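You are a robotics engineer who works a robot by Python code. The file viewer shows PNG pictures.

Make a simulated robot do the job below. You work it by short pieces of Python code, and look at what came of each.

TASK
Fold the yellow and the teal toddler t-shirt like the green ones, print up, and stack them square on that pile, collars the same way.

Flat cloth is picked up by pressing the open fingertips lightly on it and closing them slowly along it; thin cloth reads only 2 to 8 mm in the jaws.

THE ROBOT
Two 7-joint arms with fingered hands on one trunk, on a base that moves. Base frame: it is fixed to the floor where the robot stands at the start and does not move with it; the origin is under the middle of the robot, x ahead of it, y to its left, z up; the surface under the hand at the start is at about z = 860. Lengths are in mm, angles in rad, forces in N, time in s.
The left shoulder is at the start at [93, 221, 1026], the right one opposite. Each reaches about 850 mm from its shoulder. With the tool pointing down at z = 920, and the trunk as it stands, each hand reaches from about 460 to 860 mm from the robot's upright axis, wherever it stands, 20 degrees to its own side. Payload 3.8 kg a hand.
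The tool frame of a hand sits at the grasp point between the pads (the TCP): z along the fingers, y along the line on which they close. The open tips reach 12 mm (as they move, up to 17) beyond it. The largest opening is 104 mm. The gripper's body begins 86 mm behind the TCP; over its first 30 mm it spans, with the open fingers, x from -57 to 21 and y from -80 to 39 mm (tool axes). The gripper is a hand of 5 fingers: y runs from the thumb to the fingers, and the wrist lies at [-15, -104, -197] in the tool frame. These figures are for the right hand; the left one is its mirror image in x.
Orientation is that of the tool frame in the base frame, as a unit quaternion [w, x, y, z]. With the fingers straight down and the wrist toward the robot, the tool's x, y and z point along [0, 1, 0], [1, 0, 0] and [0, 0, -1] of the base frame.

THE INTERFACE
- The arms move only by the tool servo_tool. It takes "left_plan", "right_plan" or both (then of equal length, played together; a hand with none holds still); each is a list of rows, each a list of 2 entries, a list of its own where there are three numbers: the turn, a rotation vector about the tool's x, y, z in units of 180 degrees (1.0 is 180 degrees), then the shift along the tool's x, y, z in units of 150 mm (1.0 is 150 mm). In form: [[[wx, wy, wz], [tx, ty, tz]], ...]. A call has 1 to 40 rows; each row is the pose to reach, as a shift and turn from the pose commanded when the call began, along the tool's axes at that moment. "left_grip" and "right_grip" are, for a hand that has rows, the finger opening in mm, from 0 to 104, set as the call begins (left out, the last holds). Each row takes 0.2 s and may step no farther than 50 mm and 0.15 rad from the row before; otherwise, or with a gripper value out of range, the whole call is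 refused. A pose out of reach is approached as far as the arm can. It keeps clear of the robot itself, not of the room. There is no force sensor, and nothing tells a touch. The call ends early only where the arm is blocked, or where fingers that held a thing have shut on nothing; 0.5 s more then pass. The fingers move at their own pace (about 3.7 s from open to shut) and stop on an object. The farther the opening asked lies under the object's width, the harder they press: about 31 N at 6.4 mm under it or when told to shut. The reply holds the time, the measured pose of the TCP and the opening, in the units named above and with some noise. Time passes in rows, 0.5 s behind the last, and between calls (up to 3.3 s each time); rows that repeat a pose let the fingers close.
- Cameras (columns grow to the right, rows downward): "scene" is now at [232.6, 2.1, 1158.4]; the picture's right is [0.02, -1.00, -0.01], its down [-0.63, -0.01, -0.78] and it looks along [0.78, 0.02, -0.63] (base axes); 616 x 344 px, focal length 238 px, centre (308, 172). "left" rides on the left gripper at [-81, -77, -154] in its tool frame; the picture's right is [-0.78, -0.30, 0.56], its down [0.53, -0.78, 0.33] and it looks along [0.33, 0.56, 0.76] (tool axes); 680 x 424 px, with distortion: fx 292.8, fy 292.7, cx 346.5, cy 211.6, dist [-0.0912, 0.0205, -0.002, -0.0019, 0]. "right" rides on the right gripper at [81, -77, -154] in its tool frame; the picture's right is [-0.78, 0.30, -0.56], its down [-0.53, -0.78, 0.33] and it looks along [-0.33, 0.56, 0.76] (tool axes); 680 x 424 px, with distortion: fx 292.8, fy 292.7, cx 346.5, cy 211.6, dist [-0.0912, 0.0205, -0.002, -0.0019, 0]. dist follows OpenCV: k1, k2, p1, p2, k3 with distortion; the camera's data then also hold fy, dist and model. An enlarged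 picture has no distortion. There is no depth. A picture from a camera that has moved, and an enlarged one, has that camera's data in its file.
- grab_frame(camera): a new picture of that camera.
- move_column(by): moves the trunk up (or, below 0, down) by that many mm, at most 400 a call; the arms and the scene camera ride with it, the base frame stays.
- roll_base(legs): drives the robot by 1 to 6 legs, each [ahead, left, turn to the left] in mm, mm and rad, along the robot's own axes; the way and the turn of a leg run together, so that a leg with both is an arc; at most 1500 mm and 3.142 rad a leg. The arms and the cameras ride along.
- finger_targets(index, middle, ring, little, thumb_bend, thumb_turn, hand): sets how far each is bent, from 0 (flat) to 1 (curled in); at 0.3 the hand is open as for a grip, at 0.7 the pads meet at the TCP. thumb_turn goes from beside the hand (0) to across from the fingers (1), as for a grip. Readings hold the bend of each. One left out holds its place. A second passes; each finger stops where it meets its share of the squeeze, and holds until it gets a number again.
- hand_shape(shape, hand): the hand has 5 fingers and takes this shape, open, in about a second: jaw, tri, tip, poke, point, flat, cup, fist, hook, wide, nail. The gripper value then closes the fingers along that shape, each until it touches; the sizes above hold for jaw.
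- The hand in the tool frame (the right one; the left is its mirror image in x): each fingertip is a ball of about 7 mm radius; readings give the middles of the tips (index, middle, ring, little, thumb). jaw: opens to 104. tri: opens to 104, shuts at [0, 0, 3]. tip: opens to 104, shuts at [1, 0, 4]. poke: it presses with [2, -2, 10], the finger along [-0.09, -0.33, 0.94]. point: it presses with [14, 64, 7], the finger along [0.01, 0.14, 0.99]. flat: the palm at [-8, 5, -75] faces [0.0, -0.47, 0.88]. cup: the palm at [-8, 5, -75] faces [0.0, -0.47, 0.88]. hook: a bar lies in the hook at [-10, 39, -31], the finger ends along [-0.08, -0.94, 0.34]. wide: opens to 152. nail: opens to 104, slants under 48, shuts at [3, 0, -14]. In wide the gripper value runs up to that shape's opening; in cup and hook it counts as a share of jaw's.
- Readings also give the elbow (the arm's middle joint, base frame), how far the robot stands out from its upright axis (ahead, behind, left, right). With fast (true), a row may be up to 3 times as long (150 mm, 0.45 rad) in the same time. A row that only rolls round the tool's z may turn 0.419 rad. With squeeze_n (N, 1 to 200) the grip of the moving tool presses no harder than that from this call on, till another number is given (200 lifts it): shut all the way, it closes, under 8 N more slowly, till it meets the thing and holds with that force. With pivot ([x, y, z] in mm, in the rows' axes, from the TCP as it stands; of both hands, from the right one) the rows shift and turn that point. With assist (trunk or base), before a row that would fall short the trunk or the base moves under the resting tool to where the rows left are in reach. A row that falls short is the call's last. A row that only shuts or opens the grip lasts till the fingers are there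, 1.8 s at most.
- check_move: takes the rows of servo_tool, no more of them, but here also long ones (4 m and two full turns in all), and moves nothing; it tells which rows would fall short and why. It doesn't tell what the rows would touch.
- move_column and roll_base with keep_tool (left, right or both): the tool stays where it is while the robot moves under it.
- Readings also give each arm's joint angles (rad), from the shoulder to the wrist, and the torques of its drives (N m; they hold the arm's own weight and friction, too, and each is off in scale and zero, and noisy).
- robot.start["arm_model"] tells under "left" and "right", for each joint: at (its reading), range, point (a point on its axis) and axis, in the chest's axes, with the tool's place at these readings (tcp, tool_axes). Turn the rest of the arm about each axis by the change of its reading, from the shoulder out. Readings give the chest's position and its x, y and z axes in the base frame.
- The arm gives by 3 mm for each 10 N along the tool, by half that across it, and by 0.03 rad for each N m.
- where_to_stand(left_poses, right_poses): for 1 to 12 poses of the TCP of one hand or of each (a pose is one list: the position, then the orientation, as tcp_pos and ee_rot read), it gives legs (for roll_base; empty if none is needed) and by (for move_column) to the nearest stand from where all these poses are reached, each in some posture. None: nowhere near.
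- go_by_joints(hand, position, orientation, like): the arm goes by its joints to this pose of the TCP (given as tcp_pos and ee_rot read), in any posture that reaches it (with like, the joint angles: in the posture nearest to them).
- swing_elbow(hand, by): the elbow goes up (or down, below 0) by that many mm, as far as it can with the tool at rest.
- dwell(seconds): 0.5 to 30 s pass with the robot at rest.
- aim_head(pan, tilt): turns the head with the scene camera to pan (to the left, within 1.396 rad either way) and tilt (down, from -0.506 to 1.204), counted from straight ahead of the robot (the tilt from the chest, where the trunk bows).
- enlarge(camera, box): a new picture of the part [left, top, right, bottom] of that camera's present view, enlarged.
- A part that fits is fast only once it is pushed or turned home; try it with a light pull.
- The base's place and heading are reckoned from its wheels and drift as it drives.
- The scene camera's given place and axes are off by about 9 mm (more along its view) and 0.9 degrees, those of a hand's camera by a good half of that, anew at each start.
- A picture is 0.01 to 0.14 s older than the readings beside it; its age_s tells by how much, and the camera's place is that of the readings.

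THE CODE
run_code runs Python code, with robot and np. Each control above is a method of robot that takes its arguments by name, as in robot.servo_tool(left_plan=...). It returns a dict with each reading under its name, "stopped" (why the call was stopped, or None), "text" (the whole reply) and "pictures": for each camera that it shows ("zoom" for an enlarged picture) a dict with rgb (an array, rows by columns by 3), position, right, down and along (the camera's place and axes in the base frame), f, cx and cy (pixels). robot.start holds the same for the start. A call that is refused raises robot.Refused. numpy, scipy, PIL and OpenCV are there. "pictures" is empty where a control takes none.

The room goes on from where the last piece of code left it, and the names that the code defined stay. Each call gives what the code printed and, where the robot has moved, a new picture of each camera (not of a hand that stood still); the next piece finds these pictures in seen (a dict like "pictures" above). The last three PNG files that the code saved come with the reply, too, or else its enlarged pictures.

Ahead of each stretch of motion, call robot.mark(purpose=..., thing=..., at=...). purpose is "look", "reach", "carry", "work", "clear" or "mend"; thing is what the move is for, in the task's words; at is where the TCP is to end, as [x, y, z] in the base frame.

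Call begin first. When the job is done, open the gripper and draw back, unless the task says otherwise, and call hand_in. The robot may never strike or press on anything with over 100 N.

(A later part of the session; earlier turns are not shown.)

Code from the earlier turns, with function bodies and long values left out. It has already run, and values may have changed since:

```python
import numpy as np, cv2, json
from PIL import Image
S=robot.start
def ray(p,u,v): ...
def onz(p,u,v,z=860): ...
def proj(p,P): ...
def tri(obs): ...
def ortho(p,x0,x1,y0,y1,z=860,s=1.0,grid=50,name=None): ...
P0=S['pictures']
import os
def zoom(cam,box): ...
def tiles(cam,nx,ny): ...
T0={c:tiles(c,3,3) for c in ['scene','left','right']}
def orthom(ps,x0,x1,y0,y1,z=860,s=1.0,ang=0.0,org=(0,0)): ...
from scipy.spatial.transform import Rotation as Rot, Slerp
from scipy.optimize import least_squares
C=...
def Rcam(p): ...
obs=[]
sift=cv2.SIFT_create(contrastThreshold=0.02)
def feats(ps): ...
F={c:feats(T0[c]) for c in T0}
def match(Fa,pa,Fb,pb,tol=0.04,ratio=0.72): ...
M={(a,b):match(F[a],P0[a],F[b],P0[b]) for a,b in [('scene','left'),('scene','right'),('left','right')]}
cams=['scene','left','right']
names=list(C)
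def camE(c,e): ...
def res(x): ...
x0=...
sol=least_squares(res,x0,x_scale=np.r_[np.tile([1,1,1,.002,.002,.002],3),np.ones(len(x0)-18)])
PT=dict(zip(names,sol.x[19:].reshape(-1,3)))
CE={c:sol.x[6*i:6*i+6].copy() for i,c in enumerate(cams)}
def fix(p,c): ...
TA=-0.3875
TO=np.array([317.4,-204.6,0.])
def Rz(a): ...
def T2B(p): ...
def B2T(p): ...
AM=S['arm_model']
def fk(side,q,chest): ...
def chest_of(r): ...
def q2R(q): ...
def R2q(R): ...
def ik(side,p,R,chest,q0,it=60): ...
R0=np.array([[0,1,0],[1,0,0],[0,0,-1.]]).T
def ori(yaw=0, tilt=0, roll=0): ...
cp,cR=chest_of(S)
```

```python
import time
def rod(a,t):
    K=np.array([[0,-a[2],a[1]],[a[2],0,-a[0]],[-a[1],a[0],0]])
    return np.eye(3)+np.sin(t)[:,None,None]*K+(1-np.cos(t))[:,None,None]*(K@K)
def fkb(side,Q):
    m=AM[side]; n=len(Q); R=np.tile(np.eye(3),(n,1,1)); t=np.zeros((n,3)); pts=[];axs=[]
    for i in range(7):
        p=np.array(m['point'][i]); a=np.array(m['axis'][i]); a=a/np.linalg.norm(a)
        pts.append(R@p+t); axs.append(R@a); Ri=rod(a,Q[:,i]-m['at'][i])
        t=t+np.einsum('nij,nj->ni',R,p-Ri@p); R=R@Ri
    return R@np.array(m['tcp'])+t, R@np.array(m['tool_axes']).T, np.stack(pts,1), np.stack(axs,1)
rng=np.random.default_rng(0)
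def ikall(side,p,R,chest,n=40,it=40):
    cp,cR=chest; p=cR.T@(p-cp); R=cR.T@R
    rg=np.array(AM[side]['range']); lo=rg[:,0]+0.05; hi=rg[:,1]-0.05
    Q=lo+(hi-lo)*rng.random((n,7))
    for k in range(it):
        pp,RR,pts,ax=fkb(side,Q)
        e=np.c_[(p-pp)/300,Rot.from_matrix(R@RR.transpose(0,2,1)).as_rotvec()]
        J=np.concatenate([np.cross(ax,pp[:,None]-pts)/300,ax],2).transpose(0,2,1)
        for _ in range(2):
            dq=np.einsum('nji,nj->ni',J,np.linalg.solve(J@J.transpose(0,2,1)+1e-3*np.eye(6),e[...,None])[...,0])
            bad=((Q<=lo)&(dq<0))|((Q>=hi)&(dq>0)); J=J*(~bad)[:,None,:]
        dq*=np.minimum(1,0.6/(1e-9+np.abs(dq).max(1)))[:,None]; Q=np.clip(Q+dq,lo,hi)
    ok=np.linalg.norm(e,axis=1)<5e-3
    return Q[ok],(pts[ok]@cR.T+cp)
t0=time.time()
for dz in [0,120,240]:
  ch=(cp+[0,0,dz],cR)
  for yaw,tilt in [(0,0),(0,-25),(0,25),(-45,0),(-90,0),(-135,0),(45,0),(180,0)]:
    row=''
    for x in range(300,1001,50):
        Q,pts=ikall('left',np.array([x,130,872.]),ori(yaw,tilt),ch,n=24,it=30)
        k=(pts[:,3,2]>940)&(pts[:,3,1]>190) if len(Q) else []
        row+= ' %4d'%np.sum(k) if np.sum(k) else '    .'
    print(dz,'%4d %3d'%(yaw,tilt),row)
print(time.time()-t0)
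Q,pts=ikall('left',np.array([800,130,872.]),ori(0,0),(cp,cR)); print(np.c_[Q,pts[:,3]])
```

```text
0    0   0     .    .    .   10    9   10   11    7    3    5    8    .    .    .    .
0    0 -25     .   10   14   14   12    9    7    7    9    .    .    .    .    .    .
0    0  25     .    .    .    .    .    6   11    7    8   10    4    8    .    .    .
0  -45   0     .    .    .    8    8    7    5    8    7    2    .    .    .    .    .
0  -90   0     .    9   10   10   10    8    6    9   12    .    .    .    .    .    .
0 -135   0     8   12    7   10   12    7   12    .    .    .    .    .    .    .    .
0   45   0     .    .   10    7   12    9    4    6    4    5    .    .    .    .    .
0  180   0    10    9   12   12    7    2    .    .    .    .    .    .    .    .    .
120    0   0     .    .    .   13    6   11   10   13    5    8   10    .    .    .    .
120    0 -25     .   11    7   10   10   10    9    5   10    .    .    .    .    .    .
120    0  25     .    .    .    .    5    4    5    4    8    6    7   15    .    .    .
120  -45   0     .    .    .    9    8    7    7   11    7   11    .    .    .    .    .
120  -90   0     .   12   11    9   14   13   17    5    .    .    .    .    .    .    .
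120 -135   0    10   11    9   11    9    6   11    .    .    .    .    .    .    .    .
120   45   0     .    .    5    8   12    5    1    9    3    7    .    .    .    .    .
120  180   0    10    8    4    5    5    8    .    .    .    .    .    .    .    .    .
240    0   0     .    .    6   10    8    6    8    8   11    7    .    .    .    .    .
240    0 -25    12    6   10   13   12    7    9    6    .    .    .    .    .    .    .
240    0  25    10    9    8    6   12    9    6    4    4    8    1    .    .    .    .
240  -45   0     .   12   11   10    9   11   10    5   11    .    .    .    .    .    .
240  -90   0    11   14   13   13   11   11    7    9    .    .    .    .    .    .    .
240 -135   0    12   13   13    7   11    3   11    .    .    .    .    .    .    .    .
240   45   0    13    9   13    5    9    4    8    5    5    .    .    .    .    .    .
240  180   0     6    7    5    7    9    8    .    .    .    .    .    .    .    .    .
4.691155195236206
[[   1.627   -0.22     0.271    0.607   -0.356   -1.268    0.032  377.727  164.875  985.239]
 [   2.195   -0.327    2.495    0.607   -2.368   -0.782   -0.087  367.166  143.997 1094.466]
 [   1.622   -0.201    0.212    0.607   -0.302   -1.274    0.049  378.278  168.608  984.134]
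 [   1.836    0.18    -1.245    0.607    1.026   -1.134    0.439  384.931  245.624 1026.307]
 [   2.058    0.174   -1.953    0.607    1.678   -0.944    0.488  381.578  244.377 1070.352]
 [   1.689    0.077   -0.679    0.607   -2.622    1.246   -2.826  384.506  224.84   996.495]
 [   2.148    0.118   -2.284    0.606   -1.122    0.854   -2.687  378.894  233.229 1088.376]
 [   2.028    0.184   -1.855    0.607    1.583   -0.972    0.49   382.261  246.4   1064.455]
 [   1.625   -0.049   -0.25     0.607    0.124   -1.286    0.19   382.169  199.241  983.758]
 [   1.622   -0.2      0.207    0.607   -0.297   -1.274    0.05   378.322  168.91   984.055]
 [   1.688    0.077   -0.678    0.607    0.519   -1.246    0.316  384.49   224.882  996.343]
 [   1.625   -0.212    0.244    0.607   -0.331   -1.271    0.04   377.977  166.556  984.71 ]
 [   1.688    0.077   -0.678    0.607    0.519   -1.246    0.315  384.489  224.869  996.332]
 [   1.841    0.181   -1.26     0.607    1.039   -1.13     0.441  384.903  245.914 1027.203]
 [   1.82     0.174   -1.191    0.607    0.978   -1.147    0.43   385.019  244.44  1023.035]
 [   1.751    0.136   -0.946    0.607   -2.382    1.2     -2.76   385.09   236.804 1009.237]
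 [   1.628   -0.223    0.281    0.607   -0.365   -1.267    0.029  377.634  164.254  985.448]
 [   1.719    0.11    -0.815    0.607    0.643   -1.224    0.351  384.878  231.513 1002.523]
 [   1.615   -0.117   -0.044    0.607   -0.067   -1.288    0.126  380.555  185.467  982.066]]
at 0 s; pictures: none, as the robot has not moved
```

```python
def show(r,keys=('left_tcp_pos','right_tcp_pos','left_finger_gap','right_finger_gap','robot x, y, heading','chest position','chest axes','stands out','trunk travel left (down, up)','head pan, tilt')):
    print('stopped:',r['stopped']); 
    for k in keys:
        if k in r: print(' ',k,r[k])
robot.mark(purpose='look',thing='yellow t-shirt and the floor on the way to it',at=[403,339,1333])
r=robot.move_column(by=150); show(r)
r=robot.aim_head(pan=1.3,tilt=0.75); show(r)
```

```text
stopped: None
  left_tcp_pos [404.2, 339.7, 1331.9]
  right_tcp_pos [506.5, -78.7, 1275.6]
  left_finger_gap 103.7
  right_finger_gap 103.7
  robot x, y, heading [1.3, -2.0, -0.003]
  chest position [-2.4, 0.1, 1198.1]
  chest axes [[0.9956, -0.0001, -0.0932], [0.0, 1.0, -0.0001], [0.0932, 0.0001, 0.9956]]
  stands out [580.0, 330.0, 540.0, 420.0]
  trunk travel left (down, up) [-270.0, 187.0]
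  head pan, tilt [0.019, 0.38]
stopped: None
  left_tcp_pos [402.6, 339.7, 1333.1]
  right_tcp_pos [506.3, -78.5, 1277.3]
  left_finger_gap 103.7
  right_finger_gap 103.7
  robot x, y, heading [1.3, -2.0, -0.003]
  chest position [-2.8, 0.1, 1198.0]
  chest axes [[0.9957, 0.0, -0.0929], [0.0, 1.0, -0.0001], [0.0929, 0.0001, 0.9957]]
  stands out [580.0, 330.0, 540.0, 420.0]
  trunk travel left (down, up) [-270.0, 187.0]
  head pan, tilt [1.3, 0.75]
at 4 s; pictures: scene, right, left
```

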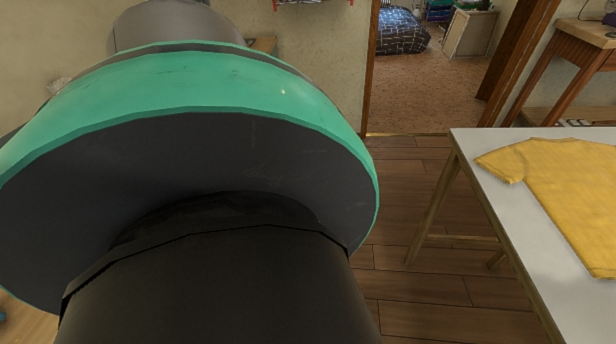

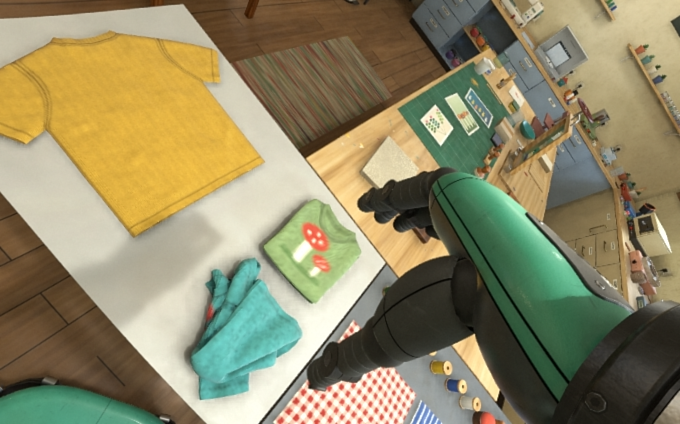

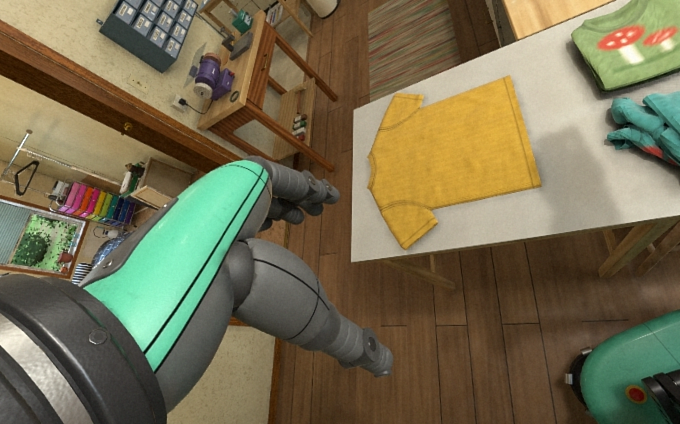

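```python
T1={c:tiles(c,3,3) for c in ['left','right']}
P1=dict(seen)
last=r
ch=chest_of(r)
for yaw,tilt in [(0,0),(20,0),(-30,0),(-45,0),(-90,0),(-135,0),(0,25)]:
    row=''
    for x in range(300,901,40):
        Q,pts=ikall('left',np.array([x,160,872.]),ori(yaw,tilt),ch,n=24,it=30)
        k=(pts[:,3,2]>940)&(pts[:,3,1]>190) if len(Q) else []
        row+= ' %4d'%x if np.sum(k) else '    .'
    print('%4d %3d'%(yaw,tilt),row)
def tortho(ps,a0,a1,l0,l1,z=862,s=1.0,grid=50,name=None):
    im=orthom(ps,a0,a1,l0,l1,z=z,s=s,ang=TA,org=TO[:2])
    if grid:
        ov=im.copy()
        for x in np.arange(np.ceil(a0/grid)*grid,a1,grid):
            rr=int(round((a1-x)*s)); cv2.line(ov,(0,rr),(im.shape[1],rr),(255,255,255),1)
        for y in np.arange(np.ceil(l0/grid)*grid,l1,grid):
            c=int(round((l1-y)*s)); cv2.line(ov,(c,0),(c,im.shape[0]),(255,255,255),1)
        im=cv2.addWeighted(im,0.75,ov,0.25,0)
        for x in np.arange(np.ceil(a0/grid)*grid,a1,grid):
            rr=int(round((a1-x)*s)); cv2.putText(im,str(int(x)),(2,rr-2),0,0.42,(255,0,255),1)
        for y in np.arange(np.ceil(l0/grid)*grid,l1,grid):
            c=int(round((l1-y)*s)); cv2.putText(im,str(int(y)),(c+1,12),0,0.42,(255,0,255),1)
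    if name: Image.fromarray(im).save(name)
    return im
ims=[tortho([fix(p,c) for p in T],270,530,0,280,z=895,s=2) for c,T in [('scene',T0['scene']),('right',T0['right']),('right',T1['right']),('left',T1['left'])]]
Image.fromarray(np.vstack([np.hstack(ims[:2]),np.hstack(ims[2:])])).save('g.png')
```

```text
0   0     .    .  380  420  460  500  540  580  620  660  700  740    .    .    .    .
  20   0     .    .  380  420  460  500  540  580  620  660  700  740    .    .    .    .
 -30   0     .    .  380  420  460  500  540  580  620  660  700    .    .    .    .    .
 -45   0     .  340  380  420  460  500  540  580  620  660  700    .    .    .    .    .
 -90   0   300  340  380  420  460  500  540  580  620    .    .    .    .    .    .    .
-135   0   300  340  380  420  460  500  540    .    .    .    .    .    .    .    .    .
   0  25     .    .    .  420  460  500  540    .  620  660  700  740  780    .    .    .
at 4 s; pictures: g.png
```

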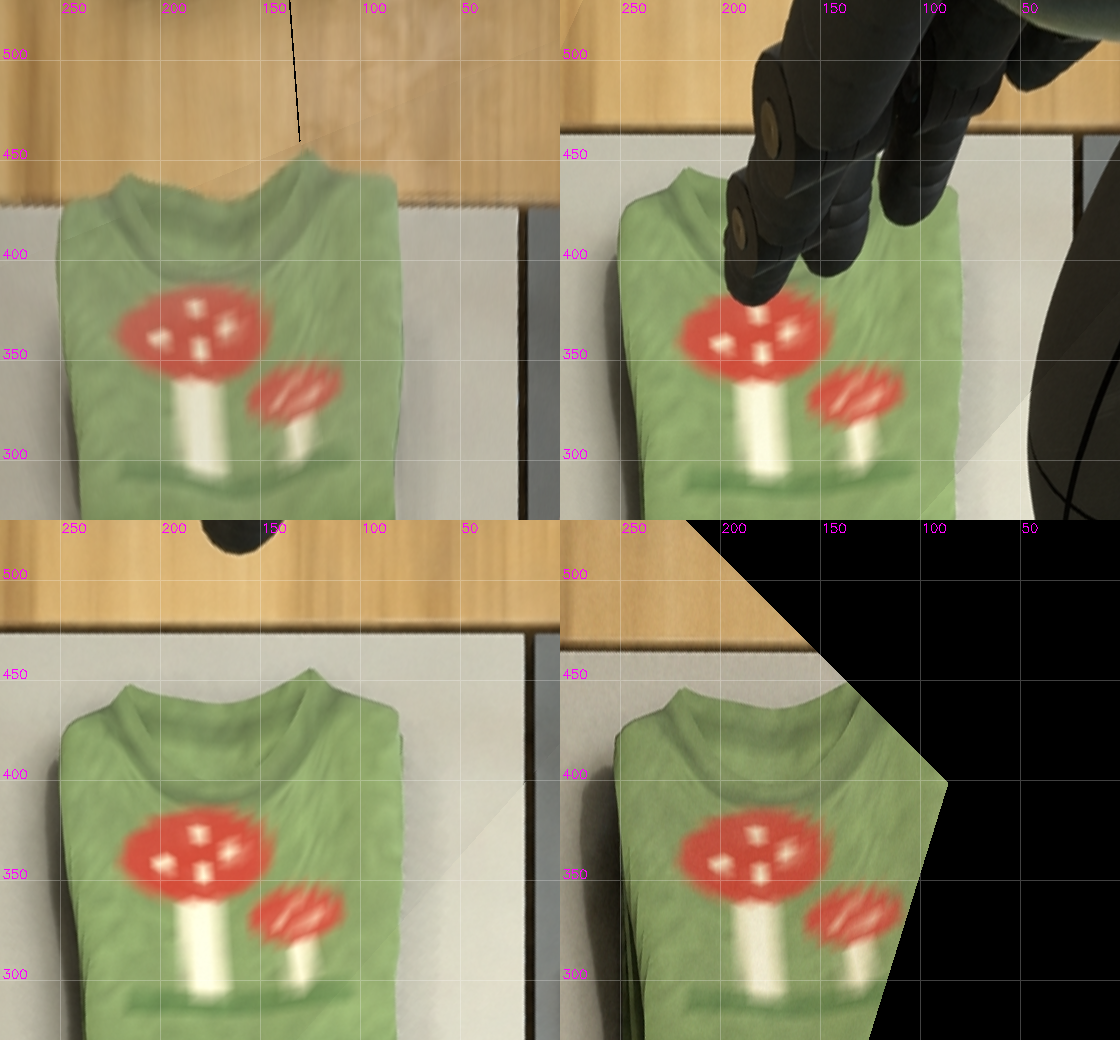

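```python
ims=[tortho([fix(p,c) for p in T],-20,480,20,300,z=893,s=1.7) for c,T in [('scene',T0['scene']),('right',T1['right']),('left',T1['left'])]]
Image.fromarray(np.hstack(ims)).save('g.png')
```

```text
at 4 s; pictures: g.png
```

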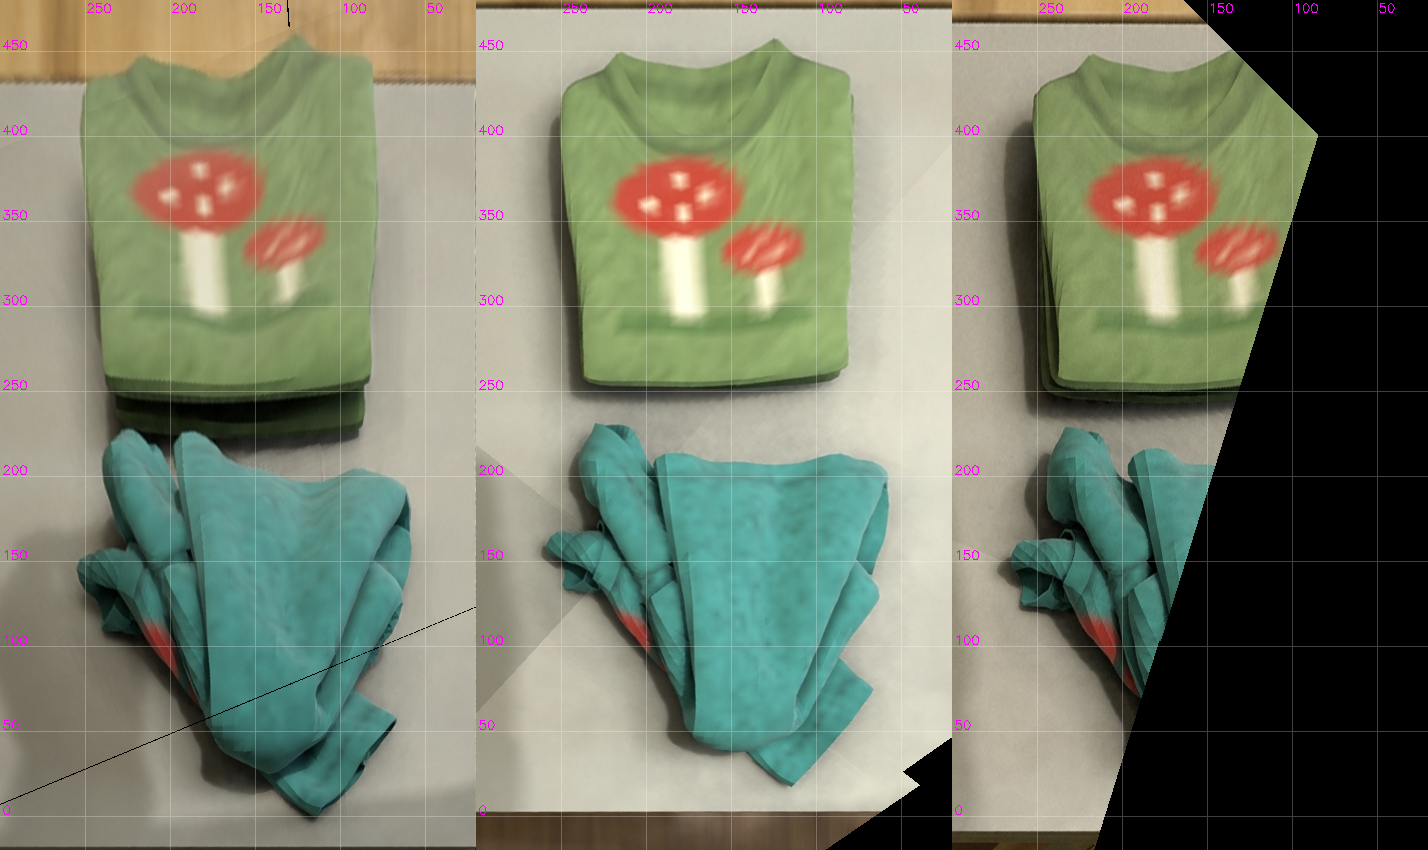

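```python
cmd={}
def sync(r,sides=('left','right')):
    for s in sides: cmd[s]=(np.array(r[s+'_tcp_pos'],float),q2R(r[s+'_ee_rot']))
def where(r=None):
    r=r or last; x,y,h=r['robot x, y, heading']; p=B2T([x,y,0]); return p[0],p[1],np.degrees(h-TA)
def drive(a,l,hd=0,**kw):
    global last
    x,y,h=last['robot x, y, heading']; tgt=T2B([a,l,0]); d=Rz(-h)@(tgt-np.array([x,y,0])); th=TA+np.radians(hd)-h
    # a leg with a turn is an arc: undo that
    if abs(th)>1e-3:
        V=np.array([[np.sin(th),-(1-np.cos(th))],[1-np.cos(th),np.sin(th)]])/th; d=np.linalg.solve(V,d[:2])
    last=robot.roll_base(legs=[[float(d[0]),float(d[1]),float(th)]],**kw); sync(last); print('stand',np.round(where(),1),last['stopped']); return last
robot.mark(purpose='reach',thing='yellow t-shirt',at=list(T2B([60,850,1333])))
last=robot.aim_head(pan=0,tilt=0.8)
drive(-350,515); show(last)
def view(cam='scene',box=None,nx=2,ny=2):
    H,W=(344,616) if cam=='scene' else (424,680)
    b=box or [0,0,W,H]; out=[fix(robot.grab_frame(camera=cam)['pictures'][cam],cam)]
    for j in range(ny):
        for i in range(nx):
            w=(b[2]-b[0])/nx; h=(b[3]-b[1])/ny
            out.append(fix(zoom(cam,[max(0,int(b[0]+i*w)-3),max(0,int(b[1]+j*h)-3),min(W,int(b[0]+(i+1)*w)+3),min(H,int(b[1]+(j+1)*h)+3)]),cam))
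    return out
V=view(nx=3,ny=3); tortho(V,-30,540,-20,880,z=864,s=1.4,name='t.png')
```

```text
stand [-355.3  510.3   -0.3] None
stopped: None
  left_tcp_pos [682.6, 567.4, 1332.6]
  right_tcp_pos [618.7, 141.7, 1277.5]
  left_finger_gap 103.7
  right_finger_gap 103.7
  robot x, y, heading [181.3, 402.1, -0.393]
  chest position [178.1, 408.5, 1198.2]
  chest axes [[0.9202, -0.3801, -0.0933], [0.3816, 0.9243, -0.0009], [0.0866, -0.0348, 0.9956]]
  stands out [580.0, 350.0, 540.0, 420.0]
  trunk travel left (down, up) [-270.0, 187.0]
  head pan, tilt [-0.002, 0.801]
at 9 s; pictures: scene, right, left, t.png
```

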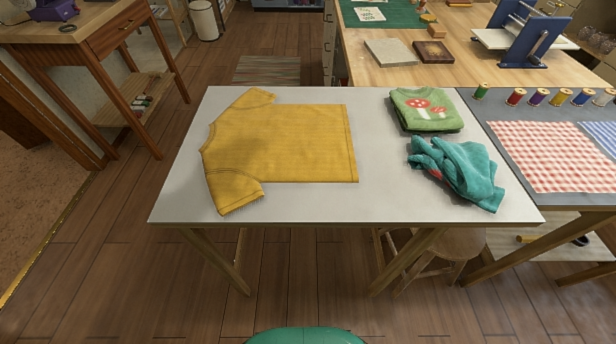

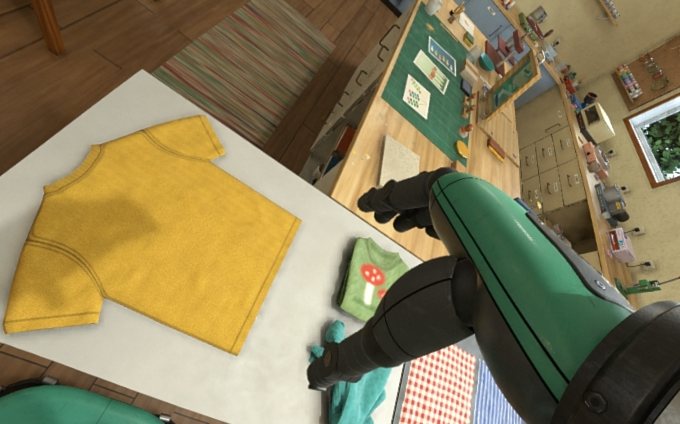

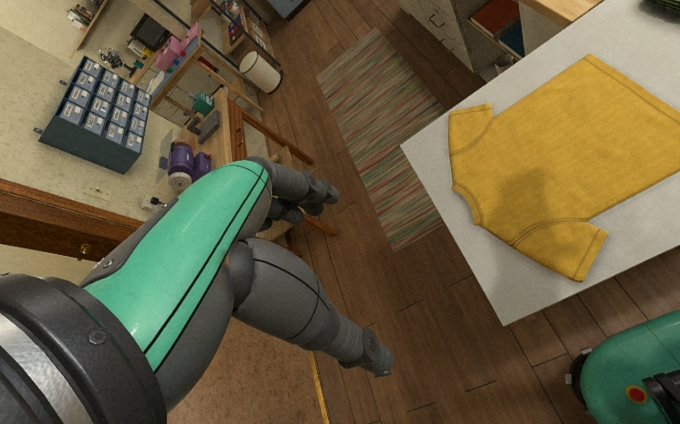

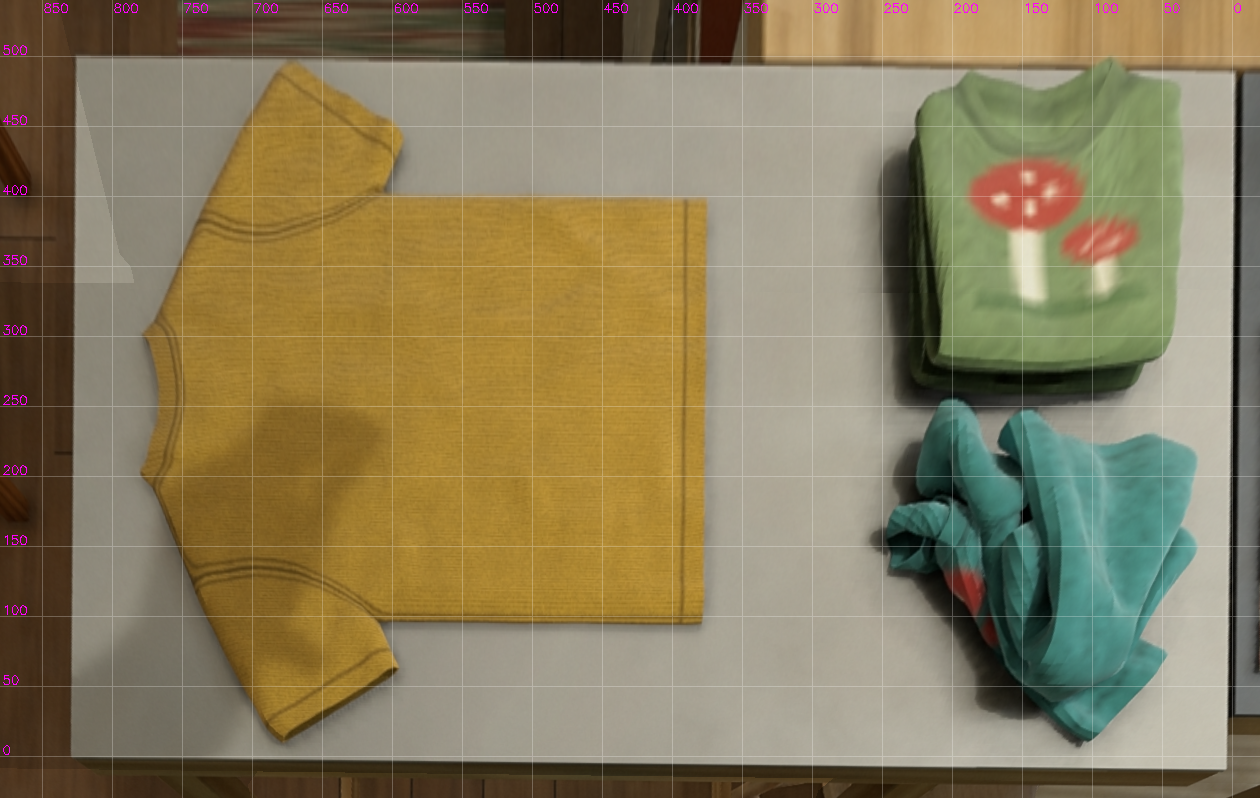

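```python
V2={'scene':V,'left':view('left',nx=3,ny=3),'right':view('right',nx=3,ny=3)}
ims=[tortho(V2[c],-30,540,340,860,z=864,s=1.3) for c in ['left','right']]
Image.fromarray(np.hstack(ims)).save('t.png')
z=zoom('scene',[195,165,285,225]); z=zoom('scene',[315,150,385,200])
Image.fromarray(zoom('scene',[195,165,285,225])['rgb']).save('a.png')
print(last['left_joint angles'],last['right_joint angles'])
```

```text
[0.246, 2.117, 0.531, 1.745, 2.026, -1.463, 0.428] [2.105, 0.553, -1.295, 1.587, -1.738, 1.737, -2.143]
at 9 s; pictures: t.png, a.png
```

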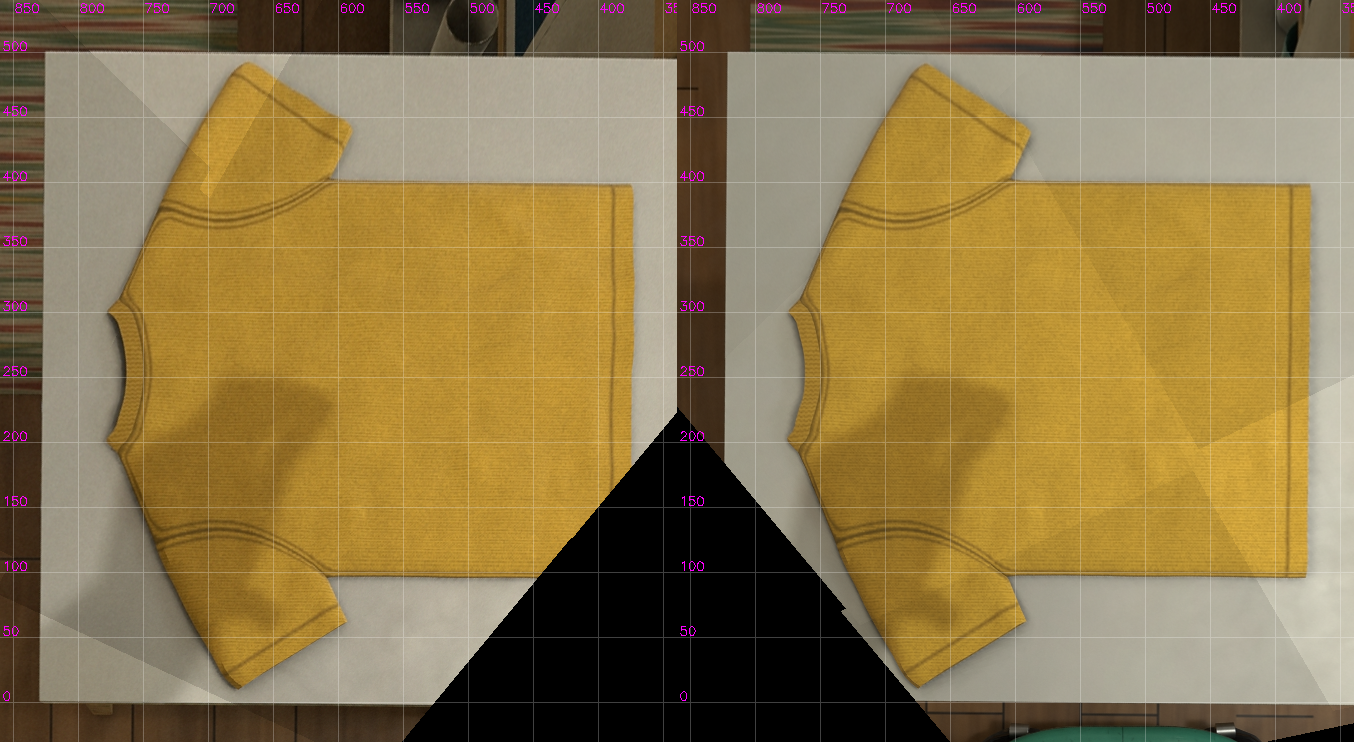

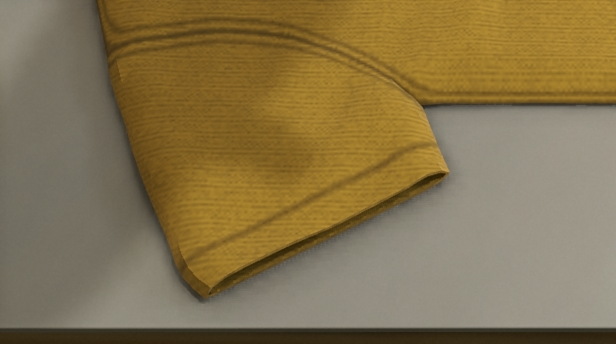

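```python
from scipy.interpolate import PchipInterpolator
def W(a,l,z,yaw=0,tilt=0,roll=0): return (T2B([a,l,z]),Rz(TA)@ori(yaw,tilt,roll))
def Wp(p,yaw=0,tilt=0,roll=0): return W(p[0],p[1],p[2],yaw,tilt,roll)
def ang(Ra,Rb): return np.linalg.norm(Rot.from_matrix(Ra.T@Rb).as_rotvec())
def mkpath(wps,v=40,w=0.13,ease=True,nmin=1,start=None):
    st=start or cmd
    L={s:[st[s]]+list(x) for s,x in wps.items()}; m=len(next(iter(L.values())))
    d=[max(max(np.linalg.norm(x[i+1][0]-x[i][0])/v,ang(x[i][1],x[i+1][1])/w,0.05) for x in L.values()) for i in range(m-1)]
    k=np.r_[0,np.cumsum(d)]; n=max(nmin,int(np.ceil(k[-1]+(1.5 if ease else 0))))
    while True:
        sp=np.ones(n)
        if ease and n>=4: sp[0]=sp[-1]=0.4; sp[1]=sp[-2]=0.8
        t=np.minimum(np.cumsum(sp)/sp.sum()*k[-1],k[-1]); out={}; ok=True
        for s,x in L.items():
            P=PchipInterpolator(k,np.array([q[0] for q in x]))(t); Rs=Slerp(k,Rot.from_matrix(np.array([q[1] for q in x])))(t).as_matrix()
            out[s]=list(zip(P,Rs)); pr=[x[0]]+out[s]
            for i in range(n):
                if np.linalg.norm(pr[i+1][0]-pr[i][0])>48 or ang(pr[i][1],pr[i+1][1])>0.145: ok=False
        if ok: return out
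        n+=1
def torows(s,poses):
    p0,Rc=cmd[s]
    return [[[float(x) for x in Rot.from_matrix(Rc.T@R).as_rotvec()/np.pi],[float(x) for x in Rc.T@(p-p0)/150]] for p,R in poses]
def state(r=None,sides=('left','right')):
    r=r or last
    for s in sides:
        p=np.array(r[s+'_tcp_pos']); R=q2R(r[s+'_ee_rot'])
        print(s,'at',B2T(p).round(1),'err',(Rz(-TA)@(p-cmd[s][0])).round(1),'rot',round(ang(R,cmd[s][1]),3),'gap',r[s+'_finger_gap'],'q',np.round(r[s+'_joint angles'],2),'elbow',B2T(r[s+'_elbow']).round())
def tips(s,r=None):
    r=r or last; return np.array([B2T(np.array(r[s+'_tcp_pos'])+q2R(r[s+'_ee_rot'])@np.array(t)) for t in r[s+'_fingertips']])
def play(path,grip=None,quiet=False,**kw):
    global last
    n=len(next(iter(path.values())))
    for i in range(0,n,40):
        a={s+'_plan':torows(s,x[i:i+40]) for s,x in path.items()}
        for s in path:
            g=grip.get(s) if isinstance(grip,dict) else grip
            if g is not None and i==0: a[s+'_grip']=float(g)
        last=robot.servo_tool(**a,**kw)
        for s,x in path.items(): cmd[s]=x[i:i+40][-1]
        if last['stopped']:
            print('STOPPED',last['stopped']); state(sides=list(path)); sync(last,list(path)); return False
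    if not quiet: state(sides=list(path))
    return True
def chk(wps,**kw):
    path=mkpath(wps,**kw); n=len(next(iter(path.values()))); idx=np.unique(np.round(np.linspace(0,n-1,min(n,40))).astype(int))
    r=robot.check_move(**{s+'_plan':torows(s,[x[i] for i in idx]) for s,x in path.items()}); print(n,'rows:',r['text'][:900]); return r
def go(wps,grip=None,v=40,w=0.13,ease=True,nmin=1,**kw): return play(mkpath(wps,v,w,ease,nmin),grip,**kw)
def dirv(yaw): return np.array([np.cos(np.radians(yaw)),np.sin(np.radians(yaw)),0])
EL=np.array([20.4,661.7,0]); gL=EL+dirv(31)*12; gR=np.array([96+12,398,0.])
up=np.array([0,0,1.])
wp={'left':[Wp(gL+[20,10,1020],20,4),Wp(gL+up*900,31,6)],'right':[Wp(gR+[10,0,1000],0,4),Wp(gR+up*900,0,6)]}
r=chk(wp)
```

```text
14 rows: every row is in reach
left fingertips at the last pose, as now bent (base frame): [[656.0, 405.0, 904.0], [655.0, 422.0, 903.0], [653.0, 438.0, 907.0], [645.0, 452.0, 926.0], [540.0, 393.0, 892.0]]
right fingertips at the last pose, as now bent (base frame): [[623.0, 106.0, 903.0], [617.0, 90.0, 903.0], [611.0, 74.0, 907.0], [601.0, 62.0, 925.0], [513.0, 144.0, 892.0]]
at 9 s; pictures: scene
```

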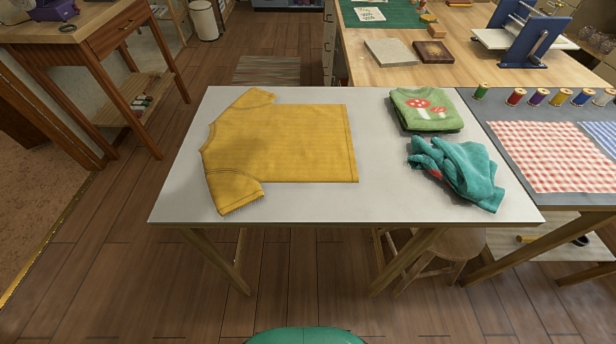

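```python
robot.mark(purpose='reach',thing='yellow t-shirt, near sleeve and hem corner',at=list(T2B(gL+up*900)))
go(wp,grip=33,v=35)
for s in ['left','right']: print(s,last[s+'_fingertips'],last[s+'_bend'],last[s+'_joint torques']); print(tips(s).round(1))
```

```text
left at [ 30.4 667.4 900.4] err [-0.3 -0.5  0.4] rot 0.005 gap 33.8 q [-1.06  2.53  0.79  2.39  0.85 -1.5   2.44] elbow [ -82.  885. 1275.]
right at [106.7 396.4 900.3] err [-1.3 -1.6  0.3] rot 0.003 gap 33.8 q [ 1.48  0.92 -1.73  2.2  -2.61  1.27 -1.64] elbow [-127.   77. 1151.]
left [[-6.5, 23.1, 3.8], [10.3, 23.8, 4.0], [26.9, 24.1, -0.4], [42.9, 25.7, -12.7], [0.1, -23.8, 3.3]] [0.58, 0.57, 0.57, 0.58, 0.57, 1.0] [11.74, 0.96, 5.2, -0.1, -0.42, -0.54, -0.02]
[[ 53.7 673.9 899.1]
 [ 45.7 688.6 898.9]
 [ 36.9 702.8 903.2]
 [ 28.9 716.6 915.6]
 [ 10.4 655.4 894.6]]
right [[6.2, 23.2, 4.2], [-11.0, 23.1, 4.5], [-27.6, 24.0, -0.2], [-41.9, 26.2, -12.3], [-0.3, -24.3, 2.8]] [0.58, 0.57, 0.57, 0.58, 0.57, 1.0] [11.6, 1.77, 10.03, 3.31, -0.84, 0.06, 0.01]
[[130.2 402.6 898.5]
 [130.1 385.4 898.2]
 [130.5 368.8 902.9]
 [131.5 354.5 915.2]
 [ 82.8 396.2 895. ]]
at 13 s; pictures: scene, right, left
```

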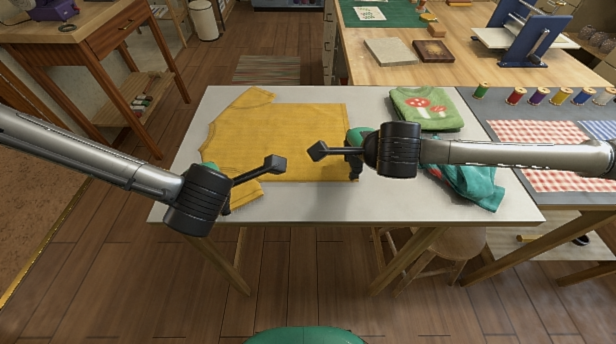

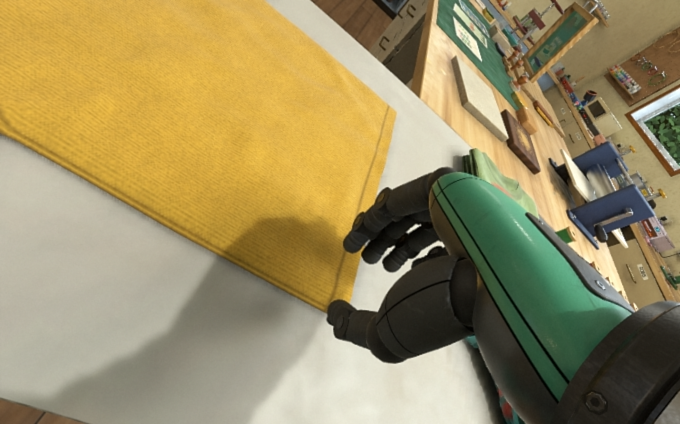

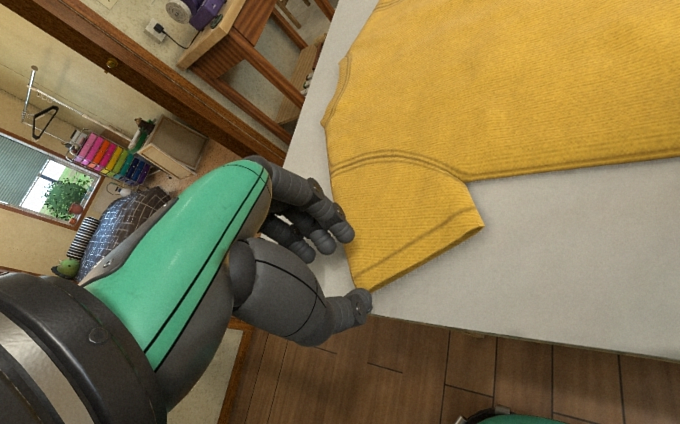

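```python
def arc(p0,p1,h,n=6):
    p0=np.array(p0,float);p1=np.array(p1,float); out=[]
    for i in range(1,n+1):
        th=np.pi*i/n; out.append(p0+(p1-p0)*(1-np.cos(th))/2+up*h*np.sin(th))
    return out
for tl in [0,-15,-30]:
    A=arc([45,677,872],[288,674,880],95)
    wps=[Wp(gL+up*872,31,6)]+[Wp(p,31-50*(i+1)/6,6+(tl-6)*(i+1)/6) for i,p in enumerate(A)]
    chk({'left':wps})
chk({'left':[W(370,670,900,0,6)]})
ch=chest_of(last)
Q,pts=ikall('left',*cmd['left'],ch,n=80); o=np.argsort(pts[:,3,2]); print(np.c_[Q,np.array([B2T(p) for p in pts[:,3]])][o].round(2))
```

```text
11 rows: left hand would fall short: row 10, 11 (row 10: joint 1, 2 at its end (1 is at the shoulder); short by 19.0 mm and 0.052 rad; another posture of the arm reaches the last pose; with assist the robot looks for a place from which the rows are in reach)
left fingertips at the last pose, as now bent (base frame): [[852.0, 290.0, 877.0], [864.0, 303.0, 877.0], [874.0, 315.0, 881.0], [886.0, 325.0, 893.0], [820.0, 326.0, 878.0]]
11 rows: left hand would fall short: row 9, 10, 11 (row 9: joint 1, 2 at its end (1 is at the shoulder); short by 25.0 mm and 0.07 rad; another posture of the arm reaches the last pose; with assist the robot looks for a place from which the rows are in reach)
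left fingertips at the last pose, as now bent (base frame): [[851.0, 292.0, 871.0], [862.0, 304.0, 871.0], [874.0, 315.0, 875.0], [888.0, 324.0, 886.0], [821.0, 326.0, 884.0]]
12 rows: left hand would fall short: row 9, 10, 11, 12 (row 9: joint 1, 2 at its end (1 is at the shoulder); short by 30.0 mm and 0.087 rad; the last pose is in reach with the trunk moved by -150.0 mm; with assist the robot looks for a place from which the rows are in reach)
left fingertips at the last pose, as now bent (base frame): [[848.0, 294.0, 866.0], [860.0, 306.0, 865.0], [872.0, 317.0, 869.0], [888.0, 324.0, 878.0], [822.0, 325.0, 890.0]]
10 rows: left hand would fall short: row 6, 7, 8, 9, 10 (row 6: joint 1, 2 at its end (1 is at the shoulder); short by 7.0 mm and 0.017 rad; another posture of the arm reaches the last pose; with assist the robot looks for a place from which the rows are in reach)
left fingertips at the last pose, as now bent (base frame): [[932.0, 261.0, 899.0], [940.0, 277.0, 900.0], [945.0, 292.0, 904.0], [952.0, 306.0, 916.0], [891.0, 284.0, 896.0]]
[[  -0.11   -0.14   -0.4     2.39   -0.75   -1.63    0.57 -352.09  682.22  905.97]
 [  -0.14   -0.23   -0.38    2.39   -0.8    -1.57    0.51 -360.95  658.49  912.46]
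 [   0.16    0.36   -0.59    2.39    2.77    1.91   -2.13 -277.43  822.45  916.35]
 [  -0.16   -0.27   -0.37    2.39   -0.82   -1.54    0.48 -365.48  645.12  917.13]
 [  -0.16   -0.28   -0.37    2.39    2.32    1.53   -2.66 -365.49  644.86  917.22]
 [  -0.19   -0.34   -0.36    2.39    2.29    1.49   -2.71 -371.07  626.75  924.77]
 [  -0.19   -0.35   -0.36    2.39   -0.86   -1.48    0.43 -371.56  625.34  925.43]
 [  -0.19   -0.35   -0.36    2.39   -0.86   -1.48    0.43 -371.68  624.93  925.62]
 [  -0.2    -0.35   -0.36    2.39    2.28    1.48   -2.71 -371.74  624.44  925.84]
 [  -0.2    -0.35   -0.36    2.39   -0.86   -1.48    0.43 -371.82  624.44  925.85]
 [  -0.2    -0.35   -0.36    2.39   -0.86   -1.48    0.43 -371.82  624.44  925.85]
 [  -0.2    -0.35   -0.36    2.39   -0.86   -1.48    0.43 -371.82  624.44  925.85]
 [   0.25    0.48   -0.66    2.39   -0.26   -1.95    1.14 -255.8   851.83  931.89]
 [   0.28    0.51   -0.69    2.39   -0.22   -1.96    1.18 -249.1   860.12  937.55]
 [   0.28    0.51   -0.69    2.39   -0.22   -1.96    1.18 -249.1   860.12  937.55]
 [   0.96    0.87   -1.31    2.39    0.32   -1.93    1.8  -153.51  937.69 1062.75]
 [   0.98    0.87   -1.33    2.39   -2.81    1.92   -1.33 -151.69  938.22 1065.98]
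 [   1.02    0.87   -1.37    2.39   -2.79    1.92   -1.31 -148.11  939.29 1072.68]
 [   1.21    0.89   -1.54    2.39   -2.7     1.87   -1.2  -133.42  941.67 1102.36]
 [   1.24    0.89   -1.57    2.39    0.46   -1.87    1.95 -130.94  941.77 1107.91]
 [   1.31    0.89   -1.64    2.39    0.49   -1.85    1.99 -125.74  941.45 1119.69]
 [   1.35    0.88   -1.68    2.39   -2.63    1.84   -1.13 -123.14  941.02 1125.68]
 [   1.4     0.88   -1.73    2.39    0.53   -1.82    2.04 -119.55  940.27 1134.58]
 [   1.51    0.87   -1.82    2.39   -2.56    1.79   -1.05 -112.57  937.65 1152.61]
 [   1.53    0.86   -1.84    2.39   -2.55    1.78   -1.04 -111.26  936.98 1156.22]
 [   1.69    0.82   -2.      2.39    0.66   -1.72    2.19 -101.24  929.48 1186.67]
 [   1.71    0.82   -2.02    2.39   -2.47    1.71   -0.94  -99.88  928.04 1191.02]
 [   1.9     0.74   -2.19    2.39   -2.38    1.62   -0.83  -90.    912.38 1229.89]
 [   1.92    0.72   -2.21    2.38    0.77   -1.6     2.32  -88.83  909.52 1235.8 ]
 [   2.03    0.65   -2.31    2.38    0.82   -1.53    2.4   -84.22  893.85 1263.1 ]
 [  -1.1     2.49    0.83    2.39   -2.31    1.53   -0.74  -84.    892.95 1264.36]
 [  -1.1     2.49    0.82    2.39   -2.31    1.53   -0.74  -83.91  892.47 1265.1 ]
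 [  -1.09    2.5     0.81    2.39    0.84   -1.52    2.41  -83.53  890.31 1268.49]
 [  -1.07    2.52    0.8     2.39   -2.3     1.5    -0.72  -83.03  887.63 1272.32]
 [  -1.07    2.52    0.8     2.39   -2.3     1.5    -0.72  -83.03  887.63 1272.32]
 [  -1.07    2.52    0.8     2.39   -2.3     1.5    -0.72  -83.03  887.63 1272.32]
 [  -1.07    2.52    0.8     2.39   -2.3     1.5    -0.72  -83.03  887.63 1272.32]
 [  -1.07    2.52    0.8     2.39   -2.3     1.5    -0.72  -83.03  887.63 1272.32]
 [  -1.07    2.52    0.8     2.39    0.84   -1.5     2.42  -83.07  887.64 1272.42]
 [  -1.07    2.52    0.8     2.39    0.84   -1.5     2.42  -83.07  887.64 1272.42]
 [   2.08    0.62   -2.35    2.38   -2.29    1.5    -0.71  -82.71  885.53 1275.32]
 [   2.27    0.43   -2.51    2.38    0.95   -1.32    2.57  -81.86  839.62 1327.66]
 [   2.27    0.43   -2.51    2.38   -2.19    1.32   -0.57  -81.84  839.19 1327.96]
 [   2.27    0.43   -2.51    2.38   -2.19    1.32   -0.57  -81.91  838.41 1328.67]
 [   2.27    0.43   -2.52    2.38   -2.19    1.32   -0.57  -81.92  838.23 1328.84]]
at 13 s; pictures: scene
```

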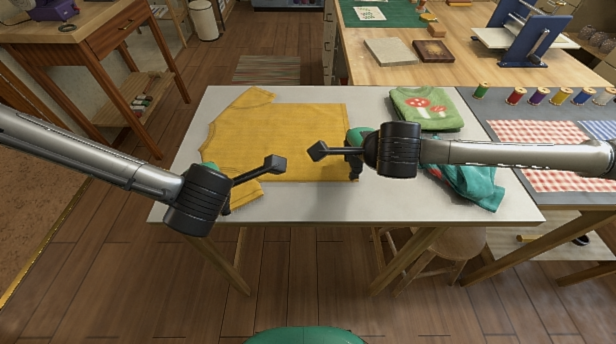

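```python
def byj(s,pose,like):
    global last
    last=robot.go_by_joints(hand=s,position=[float(x) for x in pose[0]],orientation=[float(x) for x in R2q(pose[1])],like=like)
    cmd[s]=pose; print(last['stopped']); state(sides=[s])
robot.mark(purpose='reach',thing='yellow t-shirt, near sleeve',at=list(T2B(gL+up*900)))
go({'left':[Wp(gL+[15,0,965],31,6)]},v=35,quiet=True)
byj('left',Wp(gL+[5,0,955],31,6),[1.5,0.87,-1.82,2.39,0.58,-1.79,2.09])
for tl in [0,-15,-30]:
    A=arc([45,677,872],[288,674,880],95)
    wps=[Wp(gL+up*872,31,6)]+[Wp(p,31-50*(i+1)/6,6+(tl-6)*(i+1)/6) for i,p in enumerate(A)]
    chk({'left':wps})
A=arc([123,398,872],[209,398,880],40)
chk({'right':[Wp(gR+up*872,0,6)]+[Wp(p,0,6+(-45-6)*(i+1)/6) for i,p in enumerate(A)]})
```

```text
None
left at [ 35.7 667.7 954.7] err [ 0.1 -0.2 -0.3] rot 0.003 gap 33.8 q [ 1.6   0.89 -1.72  2.43  0.74 -1.84  2.04] elbow [-114.  942. 1177.]
13 rows: every row is in reach
left fingertips at the last pose, as now bent (base frame): [[852.0, 291.0, 876.0], [864.0, 303.0, 876.0], [875.0, 315.0, 880.0], [887.0, 326.0, 892.0], [821.0, 326.0, 877.0]]
13 rows: every row is in reach
left fingertips at the last pose, as now bent (base frame): [[851.0, 292.0, 870.0], [863.0, 304.0, 870.0], [874.0, 316.0, 874.0], [888.0, 324.0, 885.0], [821.0, 326.0, 883.0]]
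13 rows: left hand would fall short: row 13 (row 13: the arm is stretched; short by 8.0 mm and 0.017 rad; the last pose is in reach with the trunk moved by -150.0 mm; with assist the robot looks for a place from which the rows are in reach)
left fingertips at the last pose, as now bent (base frame): [[848.0, 294.0, 865.0], [860.0, 307.0, 865.0], [872.0, 317.0, 868.0], [889.0, 324.0, 877.0], [822.0, 325.0, 889.0]]
10 rows: every row is in reach
right fingertips at the last pose, as now bent (base frame): [[675.0, 84.0, 861.0], [669.0, 68.0, 861.0], [666.0, 52.0, 864.0], [669.0, 35.0, 871.0], [643.0, 91.0, 895.0]]
at 19 s; pictures: scene, left
```

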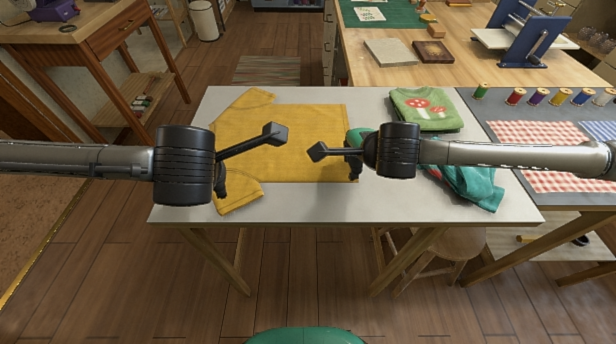

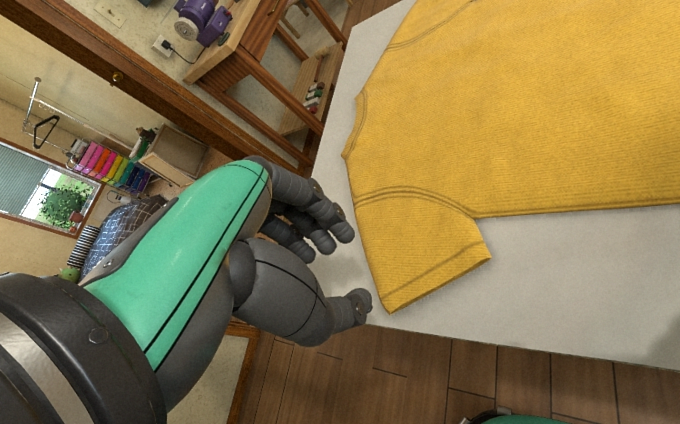

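```python
go({'left':[Wp(gL+up*890,31,6),Wp(gL+up*871,31,6)],'right':[Wp(gR+up*885,0,6),Wp(gR+up*871,0,6)]},v=16)
def rep(sides=('left','right')):
    for s in sides: print(s,last[s+'_bend'],last[s+'_joint torques']); print(tips(s)[[0,1,4]].round(1).tolist())
rep()
def handzoom(sides=('left','right'),name='h.png'):
    ims=[]
    for s in sides:
        b=[290,190,450,350] if s=='left' else [250,190,410,350]
        ims.append(zoom(s,b)['rgb'])
    h=min(i.shape[0] for i in ims); Image.fromarray(np.hstack([i[:h] for i in ims])).save(name)
handzoom()
```

```text
left at [ 29.9 666.7 875.1] err [-0.8 -1.2  4.1] rot 0.006 gap 34.3 q [ 1.46  0.85 -1.86  2.35  0.51 -1.76  2.12] elbow [-112.  935. 1142.]
right at [106.8 396.5 872.7] err [-1.2 -1.5  1.7] rot 0.003 gap 33.8 q [ 1.44  0.89 -1.78  2.16 -2.68  1.23 -1.6 ] elbow [-124.   82. 1143.]
left [0.58, 0.57, 0.57, 0.58, 0.56, 1.0] [8.1, 1.84, 3.41, 0.68, -0.01, 0.13, -0.13]
[[53.2, 673.2, 873.8], [45.2, 688.0, 873.6], [10.1, 655.6, 870.2]]
right [0.58, 0.57, 0.57, 0.58, 0.57, 1.0] [11.36, 3.36, 9.48, 3.54, -0.5, 0.1, -0.03]
[[130.3, 402.7, 870.9], [130.2, 385.5, 870.6], [82.9, 396.3, 867.4]]
at 21 s; pictures: scene, right, left, h.png
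```

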